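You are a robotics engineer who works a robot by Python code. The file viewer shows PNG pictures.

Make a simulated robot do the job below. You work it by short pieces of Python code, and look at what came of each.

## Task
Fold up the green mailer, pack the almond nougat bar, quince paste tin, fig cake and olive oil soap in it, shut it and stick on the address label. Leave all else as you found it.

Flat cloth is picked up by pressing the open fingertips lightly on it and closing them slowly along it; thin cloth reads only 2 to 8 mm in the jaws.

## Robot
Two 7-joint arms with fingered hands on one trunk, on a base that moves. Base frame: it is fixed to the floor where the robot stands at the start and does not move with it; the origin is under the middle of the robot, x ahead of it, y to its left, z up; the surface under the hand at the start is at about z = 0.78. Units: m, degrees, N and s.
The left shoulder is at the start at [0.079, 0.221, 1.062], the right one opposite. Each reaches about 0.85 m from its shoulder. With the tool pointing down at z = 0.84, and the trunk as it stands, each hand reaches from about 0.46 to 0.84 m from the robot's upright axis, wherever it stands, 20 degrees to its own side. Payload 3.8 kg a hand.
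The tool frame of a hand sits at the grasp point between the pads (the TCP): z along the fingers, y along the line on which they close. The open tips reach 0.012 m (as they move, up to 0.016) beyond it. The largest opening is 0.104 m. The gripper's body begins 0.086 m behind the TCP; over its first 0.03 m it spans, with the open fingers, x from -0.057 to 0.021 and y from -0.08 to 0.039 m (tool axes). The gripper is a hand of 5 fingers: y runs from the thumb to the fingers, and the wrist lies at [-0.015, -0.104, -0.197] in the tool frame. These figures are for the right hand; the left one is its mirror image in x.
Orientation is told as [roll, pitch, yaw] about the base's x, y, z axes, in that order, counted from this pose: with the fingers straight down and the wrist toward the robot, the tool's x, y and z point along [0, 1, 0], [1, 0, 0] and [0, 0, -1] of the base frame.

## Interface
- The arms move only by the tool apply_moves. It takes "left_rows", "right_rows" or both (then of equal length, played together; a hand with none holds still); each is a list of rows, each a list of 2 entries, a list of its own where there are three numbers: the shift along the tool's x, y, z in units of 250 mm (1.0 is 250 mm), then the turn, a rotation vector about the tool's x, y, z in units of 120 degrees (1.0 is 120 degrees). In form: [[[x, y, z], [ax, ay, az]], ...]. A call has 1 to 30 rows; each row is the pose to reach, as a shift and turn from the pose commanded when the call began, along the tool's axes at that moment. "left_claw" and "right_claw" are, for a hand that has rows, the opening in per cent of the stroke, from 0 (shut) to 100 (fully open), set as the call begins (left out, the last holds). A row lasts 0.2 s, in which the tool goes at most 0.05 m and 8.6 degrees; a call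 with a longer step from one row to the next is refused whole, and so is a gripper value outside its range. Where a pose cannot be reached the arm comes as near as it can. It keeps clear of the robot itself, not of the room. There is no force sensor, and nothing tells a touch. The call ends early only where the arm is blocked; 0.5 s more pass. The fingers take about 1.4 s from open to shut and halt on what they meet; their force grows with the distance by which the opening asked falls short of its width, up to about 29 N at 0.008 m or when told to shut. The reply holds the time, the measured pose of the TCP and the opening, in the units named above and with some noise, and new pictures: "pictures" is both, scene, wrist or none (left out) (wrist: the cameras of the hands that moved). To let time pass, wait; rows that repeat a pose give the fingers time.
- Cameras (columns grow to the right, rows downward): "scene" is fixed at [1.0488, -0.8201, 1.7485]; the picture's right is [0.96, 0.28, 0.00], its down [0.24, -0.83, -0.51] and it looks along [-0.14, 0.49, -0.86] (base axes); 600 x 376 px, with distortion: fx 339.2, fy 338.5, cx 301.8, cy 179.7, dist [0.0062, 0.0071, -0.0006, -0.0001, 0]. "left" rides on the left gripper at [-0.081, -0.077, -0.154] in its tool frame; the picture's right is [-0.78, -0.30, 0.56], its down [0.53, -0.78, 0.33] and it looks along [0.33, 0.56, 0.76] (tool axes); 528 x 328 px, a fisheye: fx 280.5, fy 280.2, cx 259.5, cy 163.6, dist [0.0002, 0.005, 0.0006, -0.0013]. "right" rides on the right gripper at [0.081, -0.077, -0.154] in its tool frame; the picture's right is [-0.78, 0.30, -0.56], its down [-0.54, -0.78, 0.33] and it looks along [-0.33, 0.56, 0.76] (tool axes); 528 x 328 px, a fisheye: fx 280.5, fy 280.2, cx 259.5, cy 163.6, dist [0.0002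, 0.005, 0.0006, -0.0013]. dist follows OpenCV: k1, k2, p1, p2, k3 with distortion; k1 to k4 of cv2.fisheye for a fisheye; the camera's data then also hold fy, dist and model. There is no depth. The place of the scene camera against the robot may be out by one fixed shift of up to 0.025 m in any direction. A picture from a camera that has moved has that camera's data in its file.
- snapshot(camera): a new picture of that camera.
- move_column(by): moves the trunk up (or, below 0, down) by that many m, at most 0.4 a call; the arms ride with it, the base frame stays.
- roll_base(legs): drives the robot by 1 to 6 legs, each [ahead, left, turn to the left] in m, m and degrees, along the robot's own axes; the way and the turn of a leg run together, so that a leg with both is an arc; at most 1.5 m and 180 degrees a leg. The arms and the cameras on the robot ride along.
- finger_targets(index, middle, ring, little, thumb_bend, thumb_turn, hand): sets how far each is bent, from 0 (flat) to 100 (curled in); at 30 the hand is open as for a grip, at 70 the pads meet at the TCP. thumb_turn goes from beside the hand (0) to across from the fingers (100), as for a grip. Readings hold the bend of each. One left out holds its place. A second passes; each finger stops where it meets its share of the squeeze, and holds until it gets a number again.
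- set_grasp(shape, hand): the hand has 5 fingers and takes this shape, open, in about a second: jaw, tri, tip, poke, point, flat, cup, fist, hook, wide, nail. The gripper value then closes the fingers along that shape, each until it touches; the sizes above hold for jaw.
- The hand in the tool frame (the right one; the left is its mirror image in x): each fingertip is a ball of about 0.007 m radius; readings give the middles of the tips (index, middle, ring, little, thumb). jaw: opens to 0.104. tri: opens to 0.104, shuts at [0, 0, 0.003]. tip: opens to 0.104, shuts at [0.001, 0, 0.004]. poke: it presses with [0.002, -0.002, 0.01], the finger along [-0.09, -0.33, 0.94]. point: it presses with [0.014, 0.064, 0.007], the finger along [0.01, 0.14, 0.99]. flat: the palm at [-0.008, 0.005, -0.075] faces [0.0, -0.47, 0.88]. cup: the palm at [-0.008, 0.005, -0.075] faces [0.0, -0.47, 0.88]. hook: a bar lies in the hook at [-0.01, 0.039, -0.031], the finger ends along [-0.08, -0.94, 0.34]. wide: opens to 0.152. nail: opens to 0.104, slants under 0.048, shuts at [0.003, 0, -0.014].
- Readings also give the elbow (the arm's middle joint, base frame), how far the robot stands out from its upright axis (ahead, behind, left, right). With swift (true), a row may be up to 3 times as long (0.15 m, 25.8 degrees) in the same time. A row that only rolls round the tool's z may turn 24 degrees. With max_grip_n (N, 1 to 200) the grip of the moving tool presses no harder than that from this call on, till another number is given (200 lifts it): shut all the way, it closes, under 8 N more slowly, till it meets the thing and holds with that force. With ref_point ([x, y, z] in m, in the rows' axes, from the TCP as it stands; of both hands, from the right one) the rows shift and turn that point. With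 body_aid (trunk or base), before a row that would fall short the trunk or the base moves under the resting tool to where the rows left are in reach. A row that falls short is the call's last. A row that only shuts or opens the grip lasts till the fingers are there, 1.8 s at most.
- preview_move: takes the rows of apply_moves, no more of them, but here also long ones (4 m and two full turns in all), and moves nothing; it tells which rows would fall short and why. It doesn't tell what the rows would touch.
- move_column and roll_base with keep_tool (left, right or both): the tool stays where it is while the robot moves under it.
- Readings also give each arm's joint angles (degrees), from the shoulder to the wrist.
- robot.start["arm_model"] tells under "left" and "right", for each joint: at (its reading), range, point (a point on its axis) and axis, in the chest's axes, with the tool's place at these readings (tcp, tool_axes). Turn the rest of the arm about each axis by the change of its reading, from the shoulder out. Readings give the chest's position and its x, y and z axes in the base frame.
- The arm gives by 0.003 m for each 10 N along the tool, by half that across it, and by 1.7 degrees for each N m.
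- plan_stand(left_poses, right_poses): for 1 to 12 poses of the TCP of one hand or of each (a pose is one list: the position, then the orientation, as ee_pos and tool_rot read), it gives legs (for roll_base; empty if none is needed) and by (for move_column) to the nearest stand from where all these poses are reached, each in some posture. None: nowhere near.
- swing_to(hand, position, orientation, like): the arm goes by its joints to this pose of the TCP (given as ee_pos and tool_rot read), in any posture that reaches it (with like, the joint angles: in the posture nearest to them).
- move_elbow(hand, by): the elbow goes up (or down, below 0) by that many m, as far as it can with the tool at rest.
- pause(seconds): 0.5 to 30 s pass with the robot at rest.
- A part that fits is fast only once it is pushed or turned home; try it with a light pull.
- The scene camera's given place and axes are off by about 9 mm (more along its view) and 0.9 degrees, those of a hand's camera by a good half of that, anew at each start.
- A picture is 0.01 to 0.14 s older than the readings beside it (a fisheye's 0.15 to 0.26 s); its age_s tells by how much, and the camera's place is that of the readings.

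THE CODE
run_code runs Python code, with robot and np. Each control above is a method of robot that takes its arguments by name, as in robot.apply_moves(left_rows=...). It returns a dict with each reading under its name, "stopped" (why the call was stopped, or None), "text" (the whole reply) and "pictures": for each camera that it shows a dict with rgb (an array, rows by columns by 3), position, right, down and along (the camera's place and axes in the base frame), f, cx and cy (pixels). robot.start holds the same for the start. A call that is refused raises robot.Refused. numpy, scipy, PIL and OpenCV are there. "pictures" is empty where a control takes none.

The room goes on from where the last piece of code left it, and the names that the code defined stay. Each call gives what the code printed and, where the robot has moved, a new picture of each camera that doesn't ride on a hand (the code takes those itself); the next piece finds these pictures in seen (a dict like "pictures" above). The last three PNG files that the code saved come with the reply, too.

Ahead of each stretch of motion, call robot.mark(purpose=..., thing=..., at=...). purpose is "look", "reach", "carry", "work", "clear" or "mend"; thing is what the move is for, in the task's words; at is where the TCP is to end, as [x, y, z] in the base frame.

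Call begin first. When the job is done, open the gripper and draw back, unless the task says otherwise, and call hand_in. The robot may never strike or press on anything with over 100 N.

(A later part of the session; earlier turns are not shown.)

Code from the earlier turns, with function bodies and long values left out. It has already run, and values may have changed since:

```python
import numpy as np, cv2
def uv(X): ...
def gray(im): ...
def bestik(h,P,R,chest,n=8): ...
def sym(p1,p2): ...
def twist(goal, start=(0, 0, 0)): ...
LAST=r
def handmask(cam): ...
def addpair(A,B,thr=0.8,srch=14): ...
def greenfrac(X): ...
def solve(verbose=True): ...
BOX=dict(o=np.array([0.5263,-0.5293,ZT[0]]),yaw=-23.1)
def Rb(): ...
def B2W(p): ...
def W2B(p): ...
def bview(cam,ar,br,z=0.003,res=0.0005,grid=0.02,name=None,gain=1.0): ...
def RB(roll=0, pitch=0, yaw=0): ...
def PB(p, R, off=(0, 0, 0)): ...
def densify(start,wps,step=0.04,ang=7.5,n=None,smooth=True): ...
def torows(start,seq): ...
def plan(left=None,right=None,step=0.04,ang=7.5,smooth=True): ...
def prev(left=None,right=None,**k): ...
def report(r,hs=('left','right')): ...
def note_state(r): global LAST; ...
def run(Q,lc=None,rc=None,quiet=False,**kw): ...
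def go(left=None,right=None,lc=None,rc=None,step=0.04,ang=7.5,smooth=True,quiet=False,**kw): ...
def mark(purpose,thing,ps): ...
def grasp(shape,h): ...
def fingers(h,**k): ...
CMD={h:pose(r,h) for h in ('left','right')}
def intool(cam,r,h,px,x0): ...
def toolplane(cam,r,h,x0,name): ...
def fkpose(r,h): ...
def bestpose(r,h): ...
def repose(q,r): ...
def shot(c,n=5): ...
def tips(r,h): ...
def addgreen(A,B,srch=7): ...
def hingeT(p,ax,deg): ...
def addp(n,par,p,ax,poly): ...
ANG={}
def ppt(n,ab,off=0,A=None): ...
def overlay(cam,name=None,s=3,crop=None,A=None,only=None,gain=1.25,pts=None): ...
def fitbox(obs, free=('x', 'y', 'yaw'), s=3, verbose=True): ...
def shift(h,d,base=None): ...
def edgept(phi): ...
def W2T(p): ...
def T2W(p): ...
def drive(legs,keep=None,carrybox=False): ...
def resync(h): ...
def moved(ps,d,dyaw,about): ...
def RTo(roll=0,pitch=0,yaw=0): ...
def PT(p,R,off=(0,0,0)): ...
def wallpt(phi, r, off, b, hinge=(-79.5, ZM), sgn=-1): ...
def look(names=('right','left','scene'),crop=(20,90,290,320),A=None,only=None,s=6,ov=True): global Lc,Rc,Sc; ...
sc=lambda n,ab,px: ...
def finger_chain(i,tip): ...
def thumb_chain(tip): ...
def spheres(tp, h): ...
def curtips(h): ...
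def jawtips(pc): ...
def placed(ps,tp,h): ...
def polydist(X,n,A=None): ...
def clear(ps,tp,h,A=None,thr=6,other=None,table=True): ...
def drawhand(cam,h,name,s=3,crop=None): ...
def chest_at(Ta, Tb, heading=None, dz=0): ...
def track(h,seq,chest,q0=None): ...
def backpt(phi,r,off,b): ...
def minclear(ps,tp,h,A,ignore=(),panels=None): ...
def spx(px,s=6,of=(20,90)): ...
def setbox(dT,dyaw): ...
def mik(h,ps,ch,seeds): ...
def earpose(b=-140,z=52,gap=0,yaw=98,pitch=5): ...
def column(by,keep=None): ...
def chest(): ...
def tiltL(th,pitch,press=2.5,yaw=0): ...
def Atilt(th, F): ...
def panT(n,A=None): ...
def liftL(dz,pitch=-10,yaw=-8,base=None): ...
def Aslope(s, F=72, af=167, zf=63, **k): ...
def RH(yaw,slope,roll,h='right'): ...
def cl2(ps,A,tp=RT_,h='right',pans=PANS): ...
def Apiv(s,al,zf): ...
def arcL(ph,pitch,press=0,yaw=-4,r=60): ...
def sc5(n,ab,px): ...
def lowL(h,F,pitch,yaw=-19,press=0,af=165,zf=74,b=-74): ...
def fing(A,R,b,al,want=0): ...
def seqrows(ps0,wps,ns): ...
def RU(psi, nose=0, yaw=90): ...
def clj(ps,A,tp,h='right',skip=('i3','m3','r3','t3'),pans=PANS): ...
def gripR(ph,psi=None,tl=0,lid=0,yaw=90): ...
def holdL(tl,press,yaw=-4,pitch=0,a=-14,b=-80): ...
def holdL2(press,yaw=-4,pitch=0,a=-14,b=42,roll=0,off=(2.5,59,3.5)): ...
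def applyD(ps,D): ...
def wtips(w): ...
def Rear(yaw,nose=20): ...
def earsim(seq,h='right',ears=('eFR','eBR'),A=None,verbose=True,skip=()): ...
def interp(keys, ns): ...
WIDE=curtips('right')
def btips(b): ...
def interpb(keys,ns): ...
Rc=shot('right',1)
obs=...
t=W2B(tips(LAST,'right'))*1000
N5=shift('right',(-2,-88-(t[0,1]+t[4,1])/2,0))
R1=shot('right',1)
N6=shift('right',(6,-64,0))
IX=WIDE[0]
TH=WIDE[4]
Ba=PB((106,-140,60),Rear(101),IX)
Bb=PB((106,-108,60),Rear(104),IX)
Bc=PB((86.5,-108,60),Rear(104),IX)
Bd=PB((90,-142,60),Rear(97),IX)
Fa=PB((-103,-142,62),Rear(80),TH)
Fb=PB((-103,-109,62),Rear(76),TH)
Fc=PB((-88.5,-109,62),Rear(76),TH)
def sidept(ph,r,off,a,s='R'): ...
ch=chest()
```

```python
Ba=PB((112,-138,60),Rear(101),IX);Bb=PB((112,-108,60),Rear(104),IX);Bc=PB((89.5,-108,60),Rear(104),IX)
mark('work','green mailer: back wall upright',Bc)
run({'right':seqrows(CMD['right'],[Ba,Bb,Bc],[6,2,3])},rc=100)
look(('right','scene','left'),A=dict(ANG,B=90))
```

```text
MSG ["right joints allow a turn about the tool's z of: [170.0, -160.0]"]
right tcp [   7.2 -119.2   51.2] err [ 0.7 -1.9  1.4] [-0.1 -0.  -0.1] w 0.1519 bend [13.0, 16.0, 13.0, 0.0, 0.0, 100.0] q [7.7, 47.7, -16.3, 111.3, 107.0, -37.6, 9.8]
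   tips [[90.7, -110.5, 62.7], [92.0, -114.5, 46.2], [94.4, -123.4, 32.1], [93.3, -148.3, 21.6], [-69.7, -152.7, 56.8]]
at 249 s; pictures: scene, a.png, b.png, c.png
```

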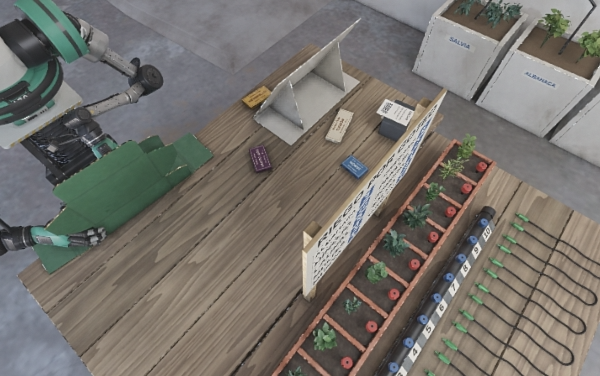

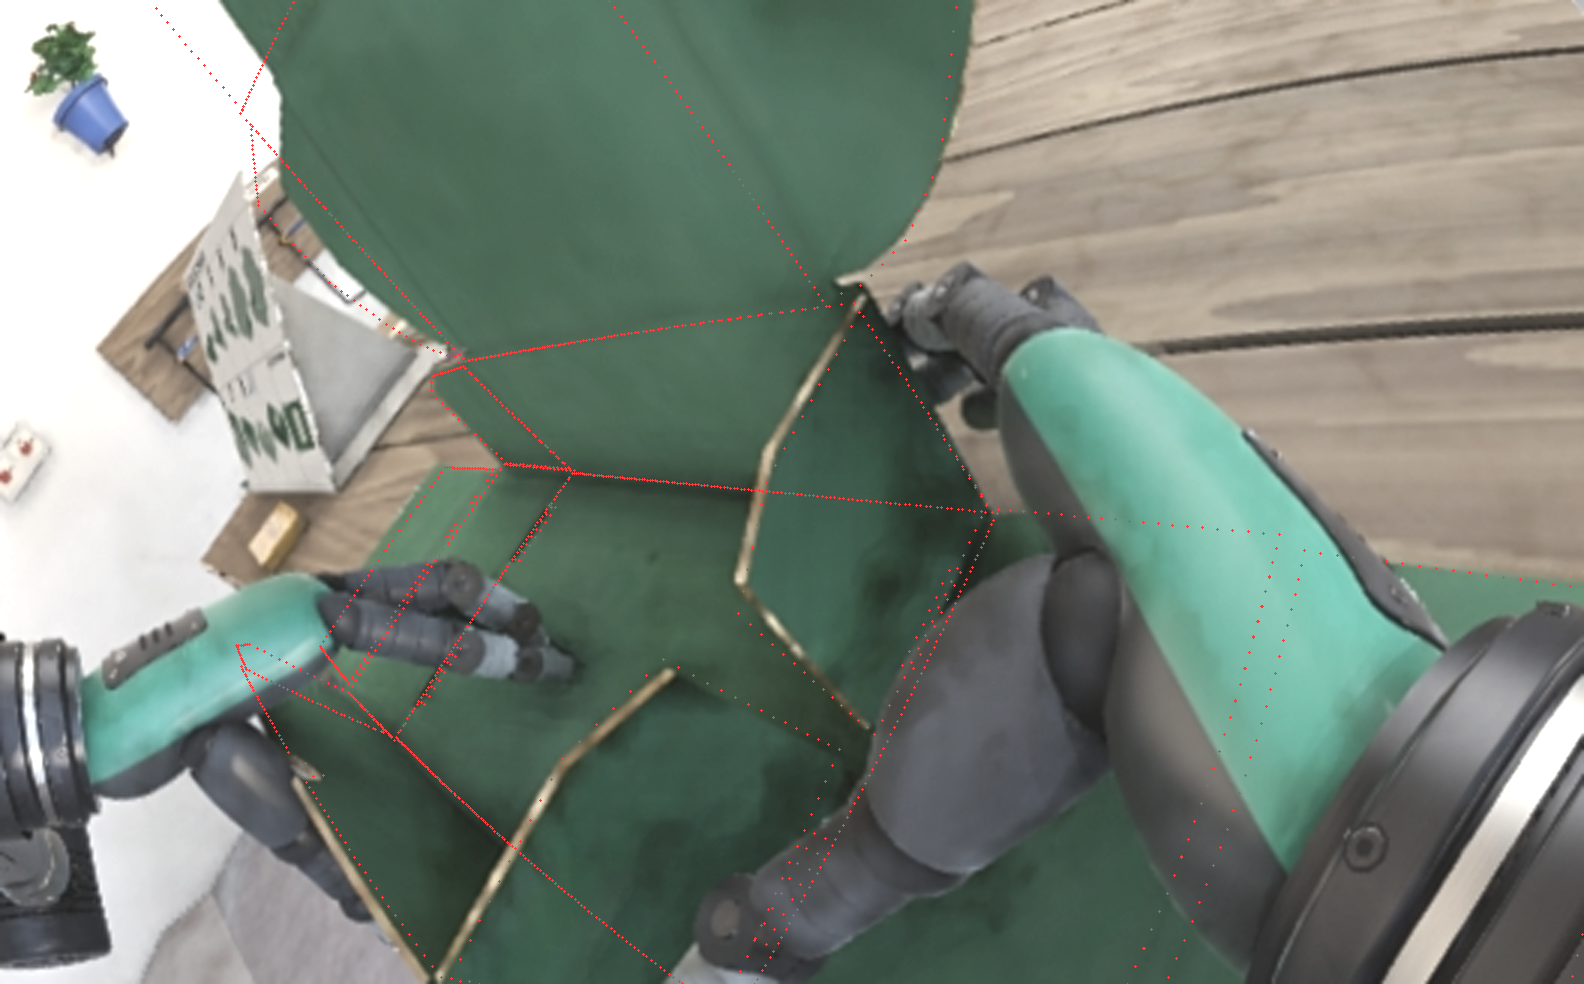

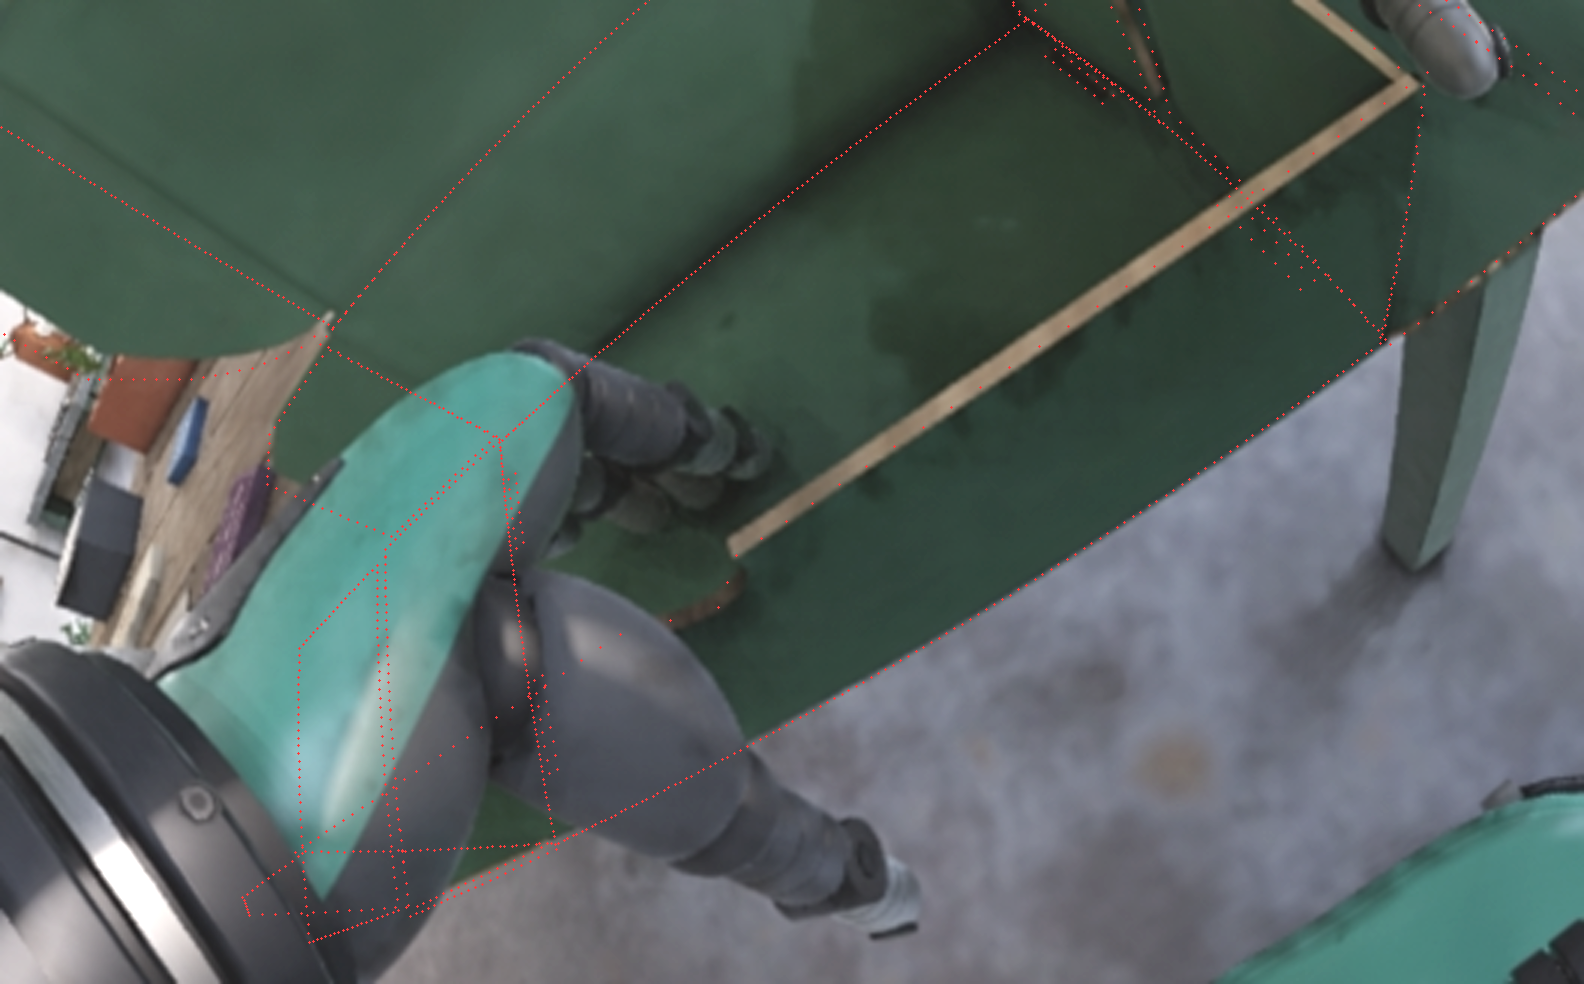

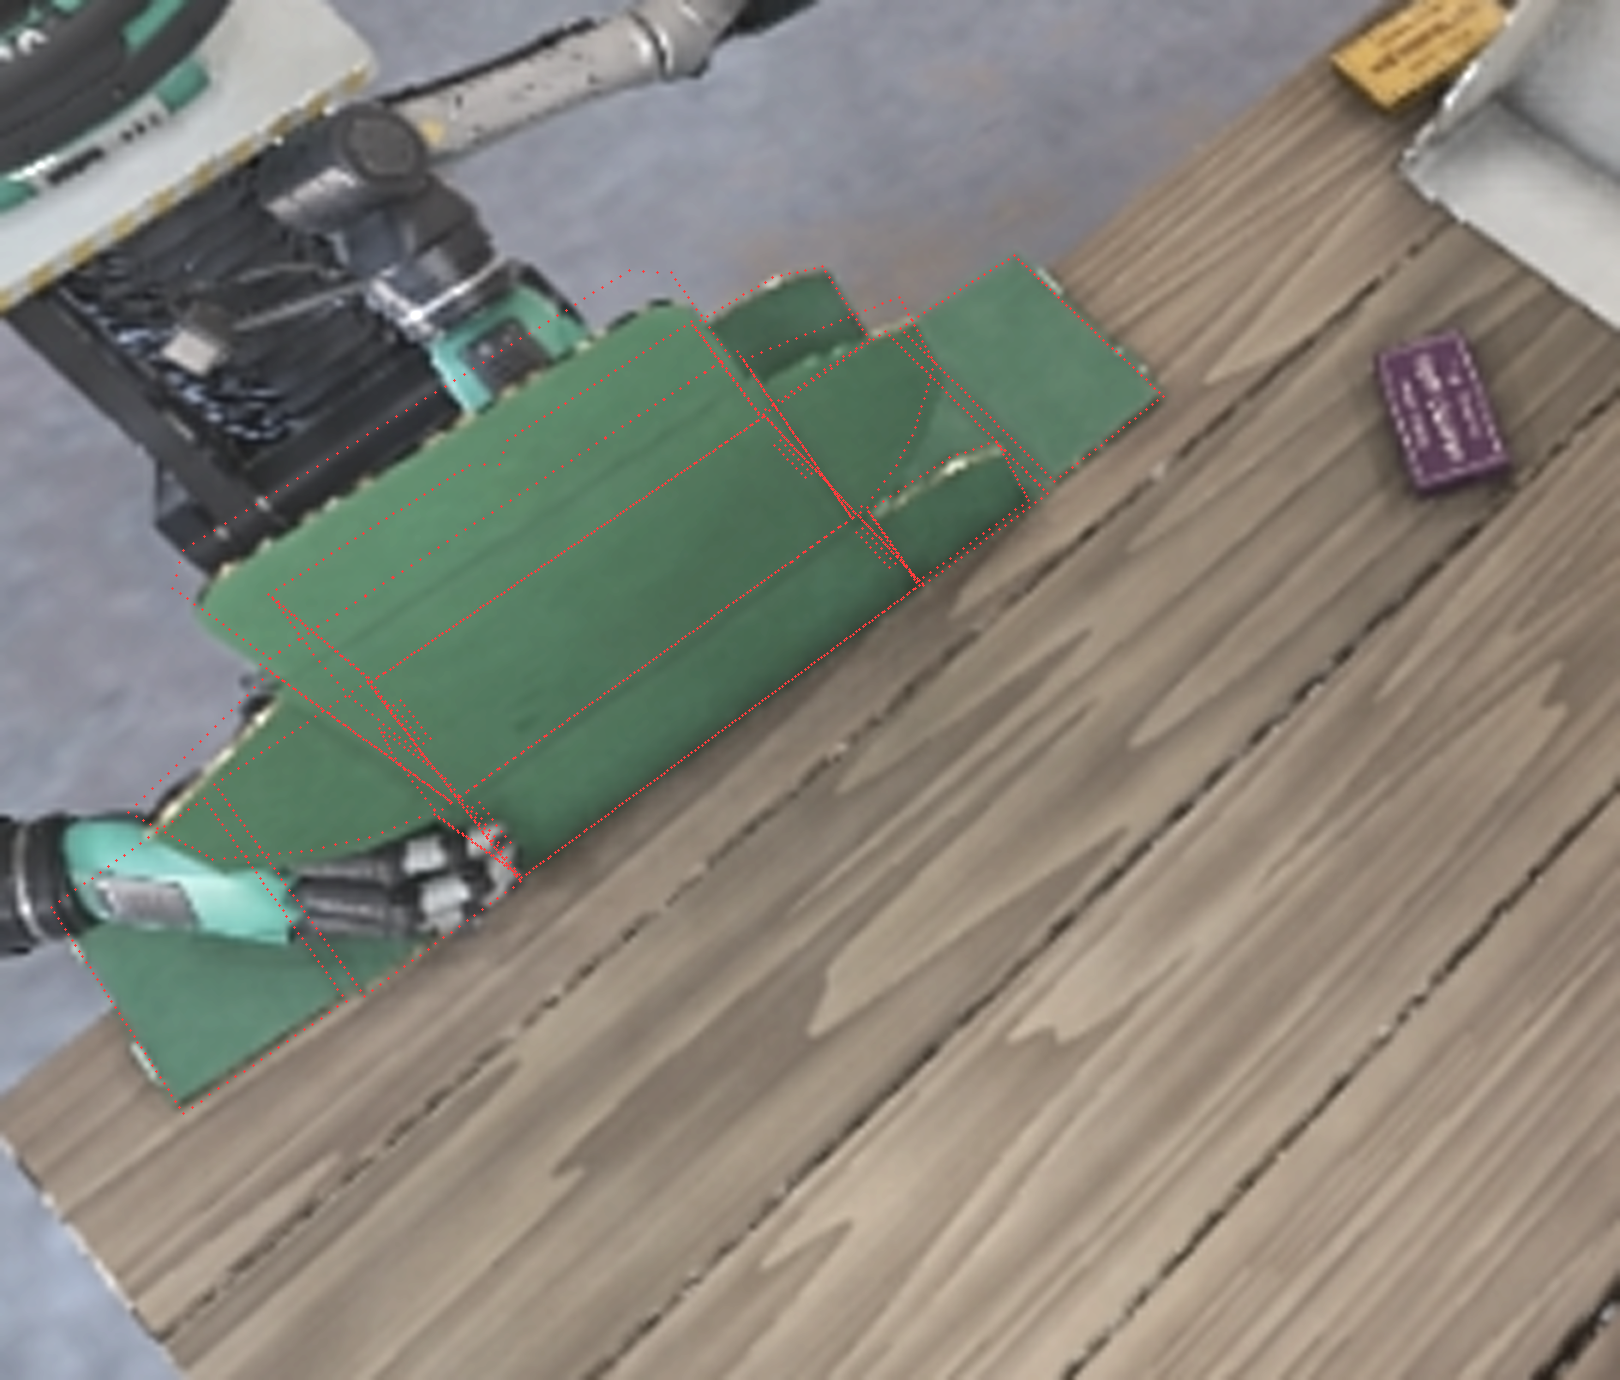

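```python
ANG.update(B=88,lid=-3)
Bc2=shift('right',(-2,0,0));Bd=PB((90,-140,60),Rear(97),IX)
Fa=PB((-103,-142,62),Rear(80),TH);Fb=PB((-103,-109,62),Rear(76),TH);Fc=PB((-90,-109,62),Rear(76),TH)
T45=wtips(42);I45=T45[0]
yaw=78
G0=PB((60,-185,60),Rear(76,18),IX)
G1=PB((-70,-190,62),Rear(yaw,8),I45)
G2=PB((-112,-188,30),Rear(yaw,2),I45)
G3=PB((-106,-186,-22),Rear(yaw,0),I45)
G4=PB((-56,-185,-22),Rear(yaw,0),I45)
ARC=[PB(sidept(ph,62,-9.5,-56),Rear(yaw,0 if ph<50 else (ph-45)/4),I45) for ph in (0,15,30,45,60,75,89)]
A=dict(ANG,F=88)
Q=seqrows(Fc,[G0,G1,G2,G3,G4],[2,4,2,2,2])
for i,p in enumerate(Q):
    w=max(42,83-7.4*(i+1));print((W2B(p[0])*1000).round(),w,clear(p,wtips(w),'right',A,thr=12))
for ph,p in zip((0,15,30,45,60,75,89),ARC):print(ph,clear(p,T45,'right',dict(A,oR=ph),thr=8,other=(bestpose(LAST,'left'),curtips('left'),'left')))
print(track('right',[G2,G3,G4]+ARC,chest()))
prev(right=[Bc2,Bd,Fa,Fb,Fc,G0,G1,G2,G3,G4]+ARC);
```

```text
[ -12. -135.   54.] 75.6 {'t3-F': 1, 't3-eFR': 1, 'l3-oR': 12}
[ -18. -154.   50.] 68.2 {'l3-oR': 6, 'l3-sR': 6, 'l2-iR': 10, 'l3-iR': 8, 'l3-table': 9}
[ -41. -162.   52.] 60.8 {'l3-oR': 5, 'l2-sR': 10, 'l3-sR': 5, 'l2-iR': 8, 'l1-iR': 10, 'l3-iR': 7, 'l2-table': 11, 'l3-table': 8}
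[ -65. -170.   53.] 53.4 {'l3-oR': 5, 'l2-sR': 11, 'l3-sR': 5, 'l2-iR': 8, 'l1-iR': 9, 'l3-iR': 6}
[ -88. -177.   55.] 46.0 {'l3-oR': 6, 'l3-sR': 6, 'l2-iR': 7, 'l1-iR': 8, 'l3-iR': 6}
[-112. -185.   57.] 42 {'l3-oR': 9, 'l3-sR': 6, 'l2-iR': 7, 'l1-iR': 8, 'l3-iR': 6}
[-133. -184.   40.] 42 {'r3-oR': 4, 'l3-oR': 8, 'r2-oR': 4, 'r3-sR': 3, 'l3-sR': 11, 'r2-sR': 3, 'l2-iR': 8, 'r1-iR': 9, 'r3-iR': 3, 'r2-iR': 3, 'l3-iR': 8}
[-154. -183.   24.] 42 {}
[-151. -182.   -2.] 42 {}
[-148. -180.  -28.] 42 {}
[-123. -180.  -28.] 42 {'i1-iR': 11, 'i2-iR': 12}
[ -98. -179.  -28.] 42 {'i1-iR': 8, 'i2-iR': 11}
0 {'i2-oR': -1, 'i3-oR': -1, 'i1-sR': 5, 'i3-sR': 0, 'i2-sR': -2, 'i1-iR': -6, 'i3-iR': 4, 'i2-iR': -4}
15 {'i2-oR': 4, 'i3-oR': 1, 'i2-sR': 5, 'i3-sR': 5, 'i1-iR': 7, 'i2-iR': 6}
30 {'i3-oR': 1}
45 {'i3-oR': 1}
60 {'i3-oR': 1}
75 {'i3-oR': 1, 'm3-oR': 7}
89 {'i3-eFR': 4, 'm3-eFR': 7, 'i3-oR': 1, 'm3-oR': 4}
[(0, 0, [-48, 13, 12, 127, 130, -42, -31]), (0, 0, [-40, 10, 9, 114, 132, -47, -36]), (0, 0, [-32, 14, 7, 110, 130, -43, -32]), (0, 0, [-33, 15, 7, 114, 130, -41, -30]), (0, 0, [-35, 16, 8, 117, 129, -39, -28]), (0, 0, [-36, 17, 8, 121, 129, -37, -26]), (0, 0, [-37, 18, 7, 124, 128, -35, -24]), (0, 0, [-39, 22, 5, 129, 123, -28, -20]), (0, 0, [-40, 28, 3, 134, 118, -19, -15]), (0, 0, [-39, 39, -2, 137, 113, -7, -8])]
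15 rows: every row is in reach
right fingertips at the last pose, as now bent (base frame): [[0.256, -0.614, 0.847], [0.255, -0.615, 0.83], [0.252, -0.621, 0.815], [0.231, -0.633, 0.801], [0.127, -0.51, 0.842]]
at 249 s; pictures: scene
```

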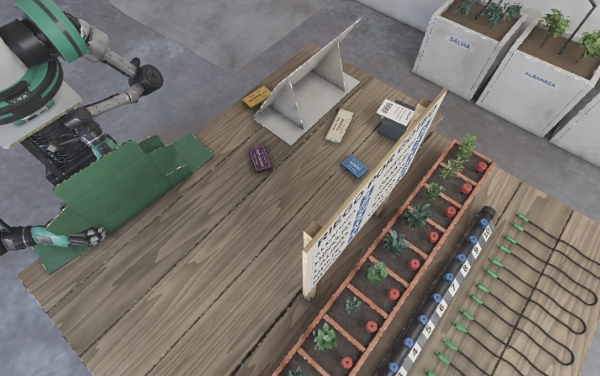

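```python
Fd=PB((-97,-148,68),Rear(76,18),TH)
mark('work','green mailer: front wall upright',Fc)
run({'right':seqrows(CMD['right'],[Bc2,Bd,Fa,Fb,Fc,Fd],[1,2,3,2,2,2])},quiet=True);resync('right')
G1=PB((-70,-190,70),Rear(yaw,8),I45);G2=PB((-120,-188,45),Rear(yaw,2),I45);G3=PB((-110,-186,-22),Rear(yaw,0),I45)
mark('reach','green mailer: right side panel',G4)
run({'right':seqrows(CMD['right'],[G1,G2,G3,G4],[4,2,3,3])},rc=45);resync('right')
ANG.update(F=87)
look()
```

```text
MSG ["right joints allow a turn about the tool's z of: [130.0, -320.0]"]
MSG ["right joints allow a turn about the tool's z of: [60.0, -340.0]"]
right tcp [ -97.1 -178.   -30.3] err [ 0.8  1.5 -2.3] [ 0.1 -0.  -0. ] w 0.0669 bend [44.0, 44.0, 44.0, 44.0, 45.0, 99.0] q [-20.9, 58.1, -28.7, 109.8, 36.8, 37.8, 83.7]
   tips [[-55.8, -182.9, -24.6], [-55.6, -183.1, -41.2], [-55.8, -186.6, -57.0], [-57.8, -199.7, -73.9], [-137.3, -167.3, -30.0]]
at 255 s; pictures: scene, a.png, b.png, c.png
```

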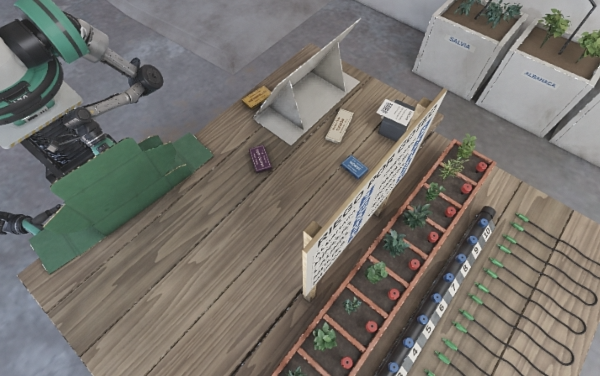

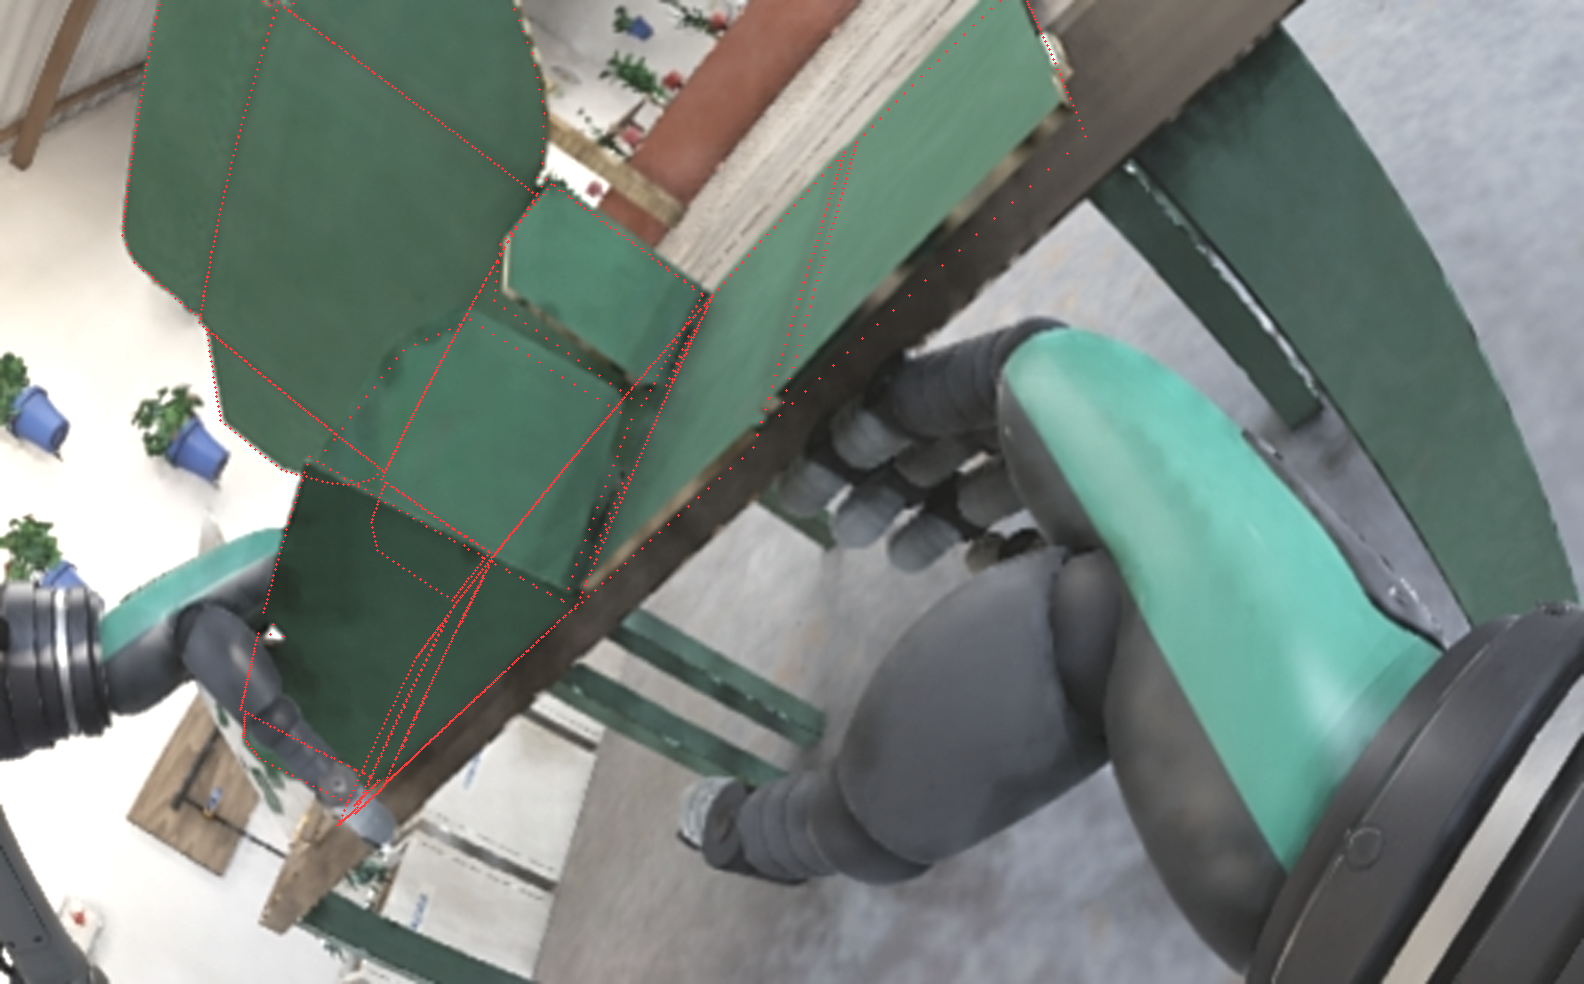

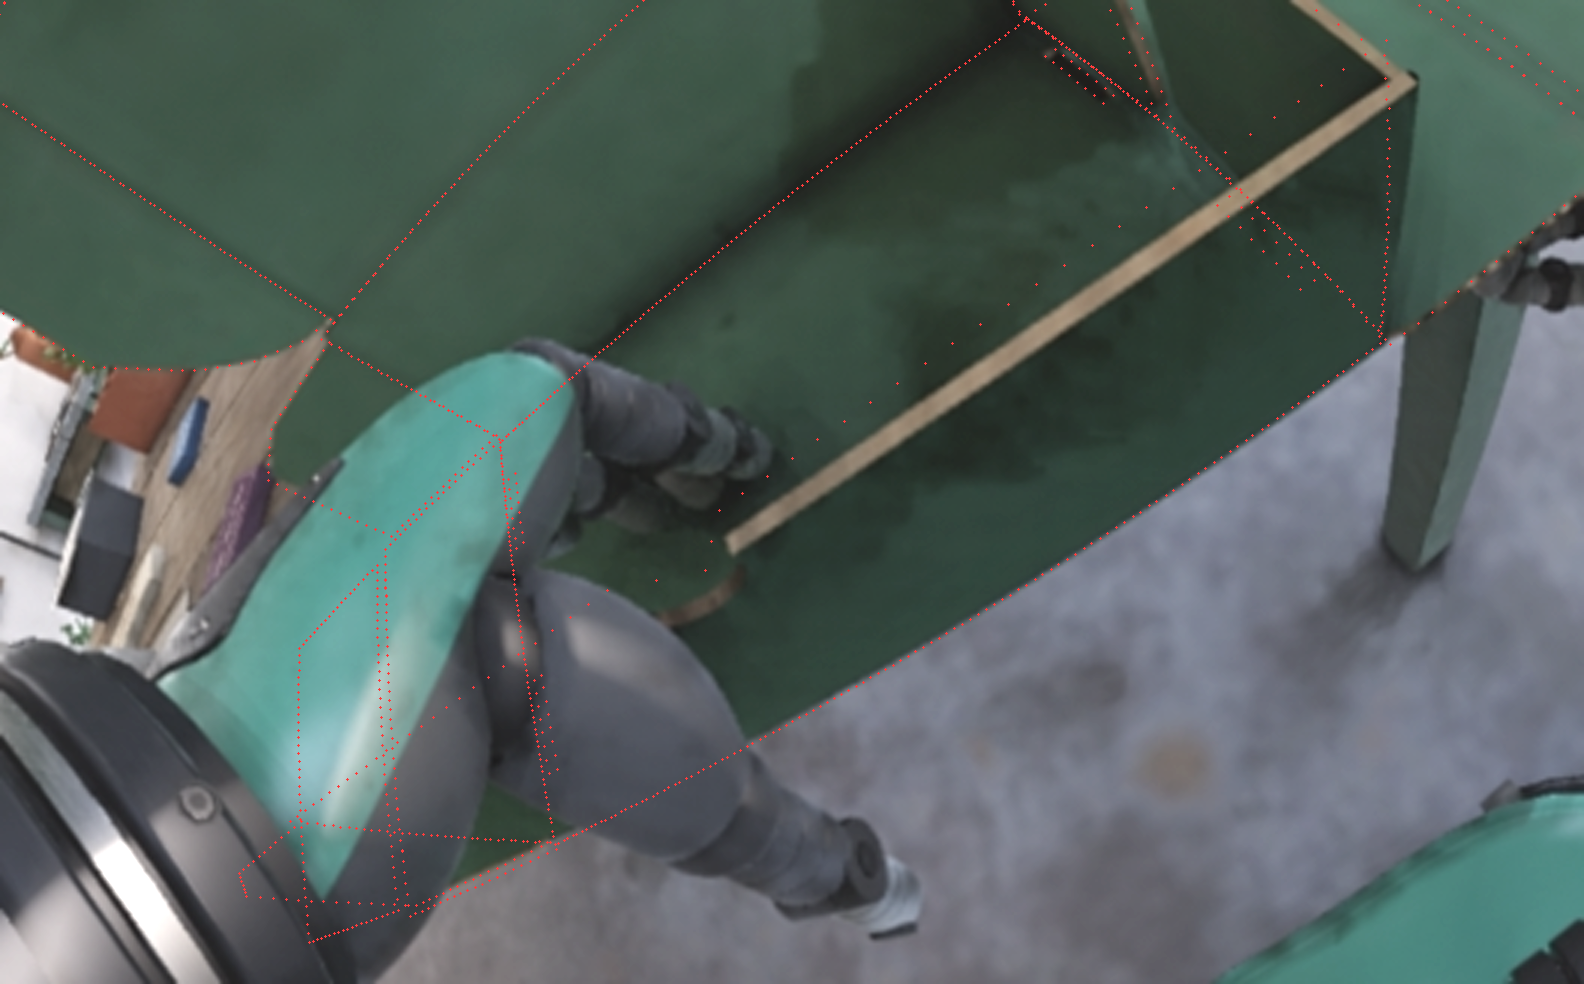

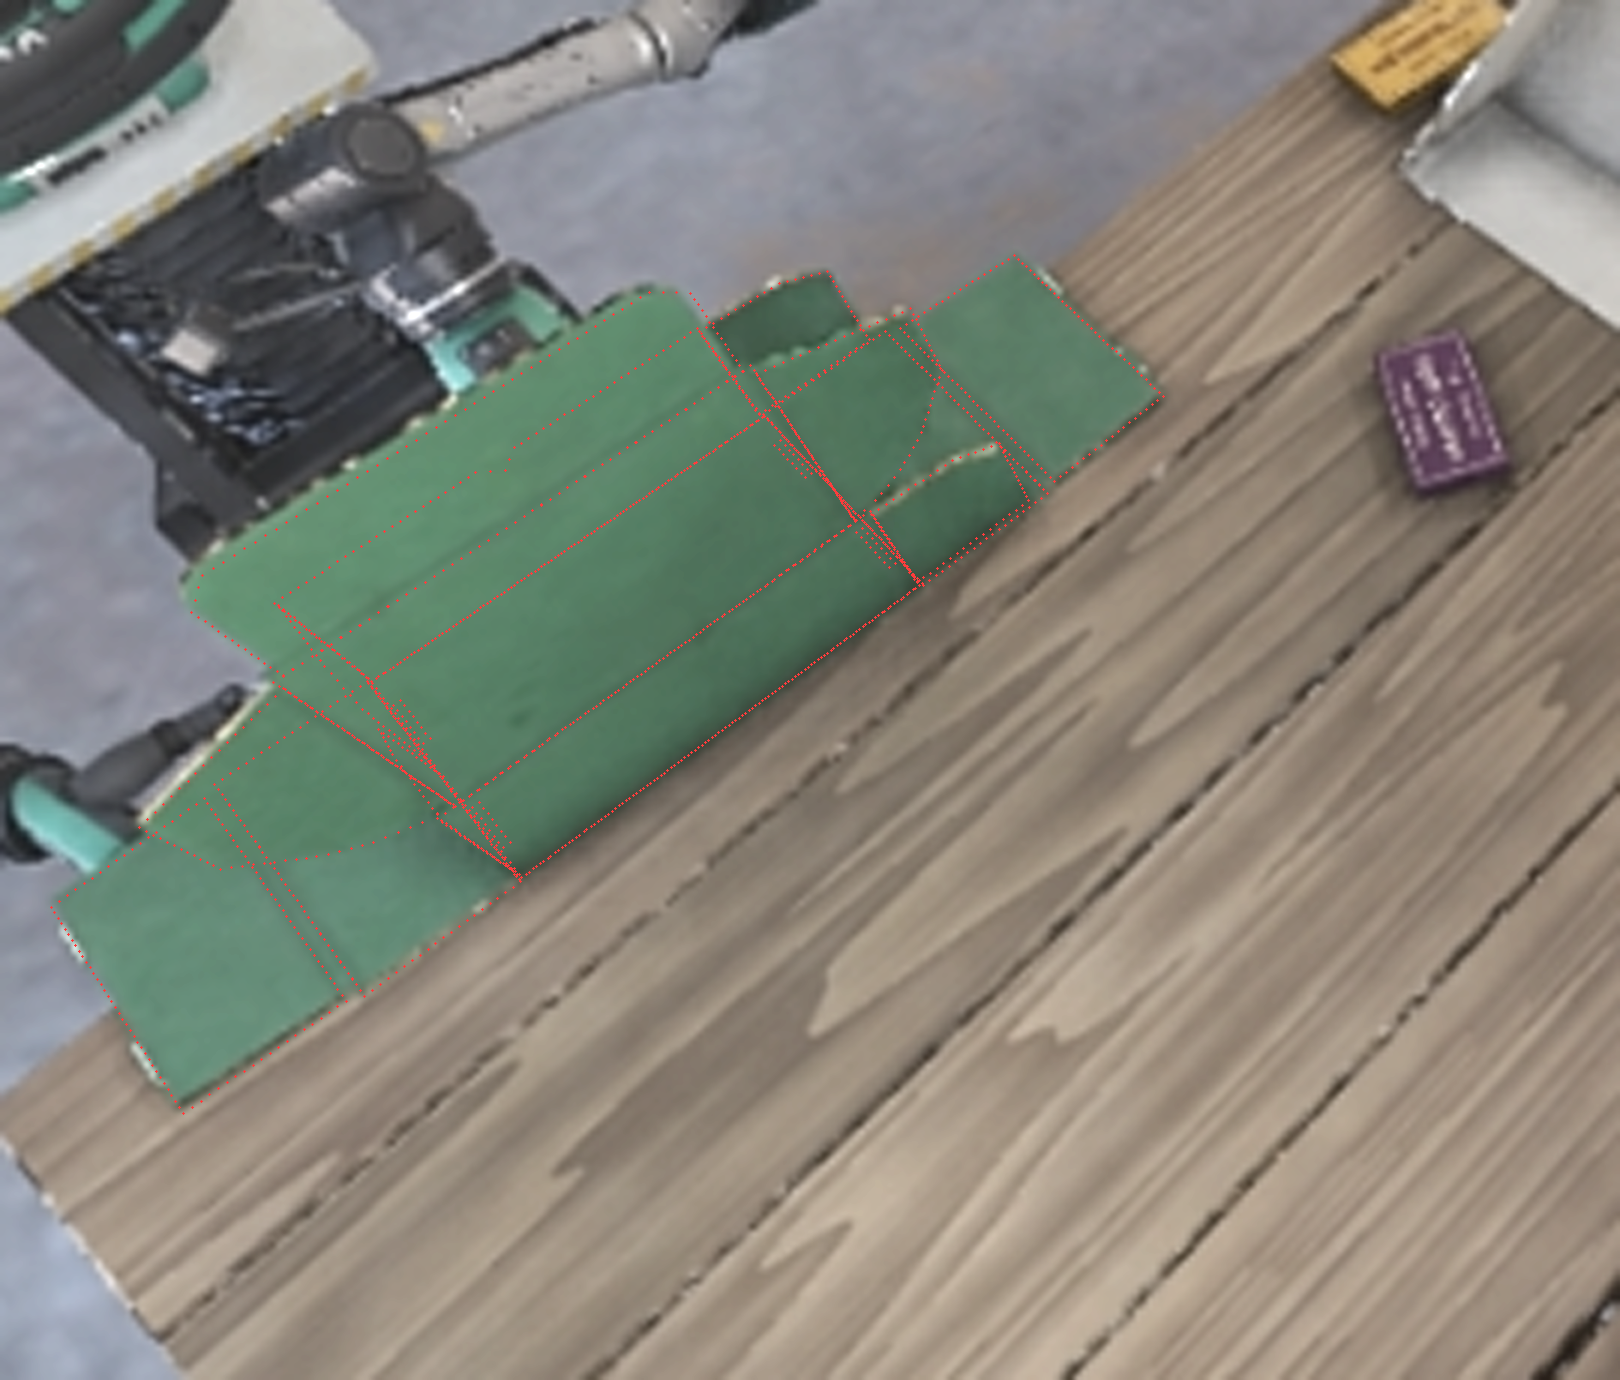

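```python
ANG.update(F=82.5,B=88.5)
T45=curtips('right');I45=T45[0]
ARC=[PB(sidept(ph,62,-10.5,-56),Rear(yaw,0 if ph<50 else (ph-45)/4),I45) for ph in (0,10,20,30,40,50,60,70,80,88)]
mark('work','green mailer: raise the right side wall',ARC[-1])
run({'right':seqrows(CMD['right'],ARC,[1]*10)})
look(A=dict(ANG,oR=88))
```

```text
MSG ["right joints allow a turn about the tool's z of: [20.0, -270.0]"]
right tcp [ -98.9 -131.9   59.3] err [-1.6 -0.1  0.7] [-0.1 -0.3 -0.3] w 0.0684 bend [42.0, 44.0, 44.0, 44.0, 45.0, 99.0] q [-39.4, 50.7, -4.3, 137.5, 52.1, 6.2, 58.6]
   tips [[-55.9, -136.2, 65.8], [-58.1, -139.4, 48.3], [-58.9, -145.7, 33.5], [-61.6, -161.7, 19.4], [-139.3, -121.0, 59.3]]
at 265 s; pictures: scene, a.png, b.png, c.png
```

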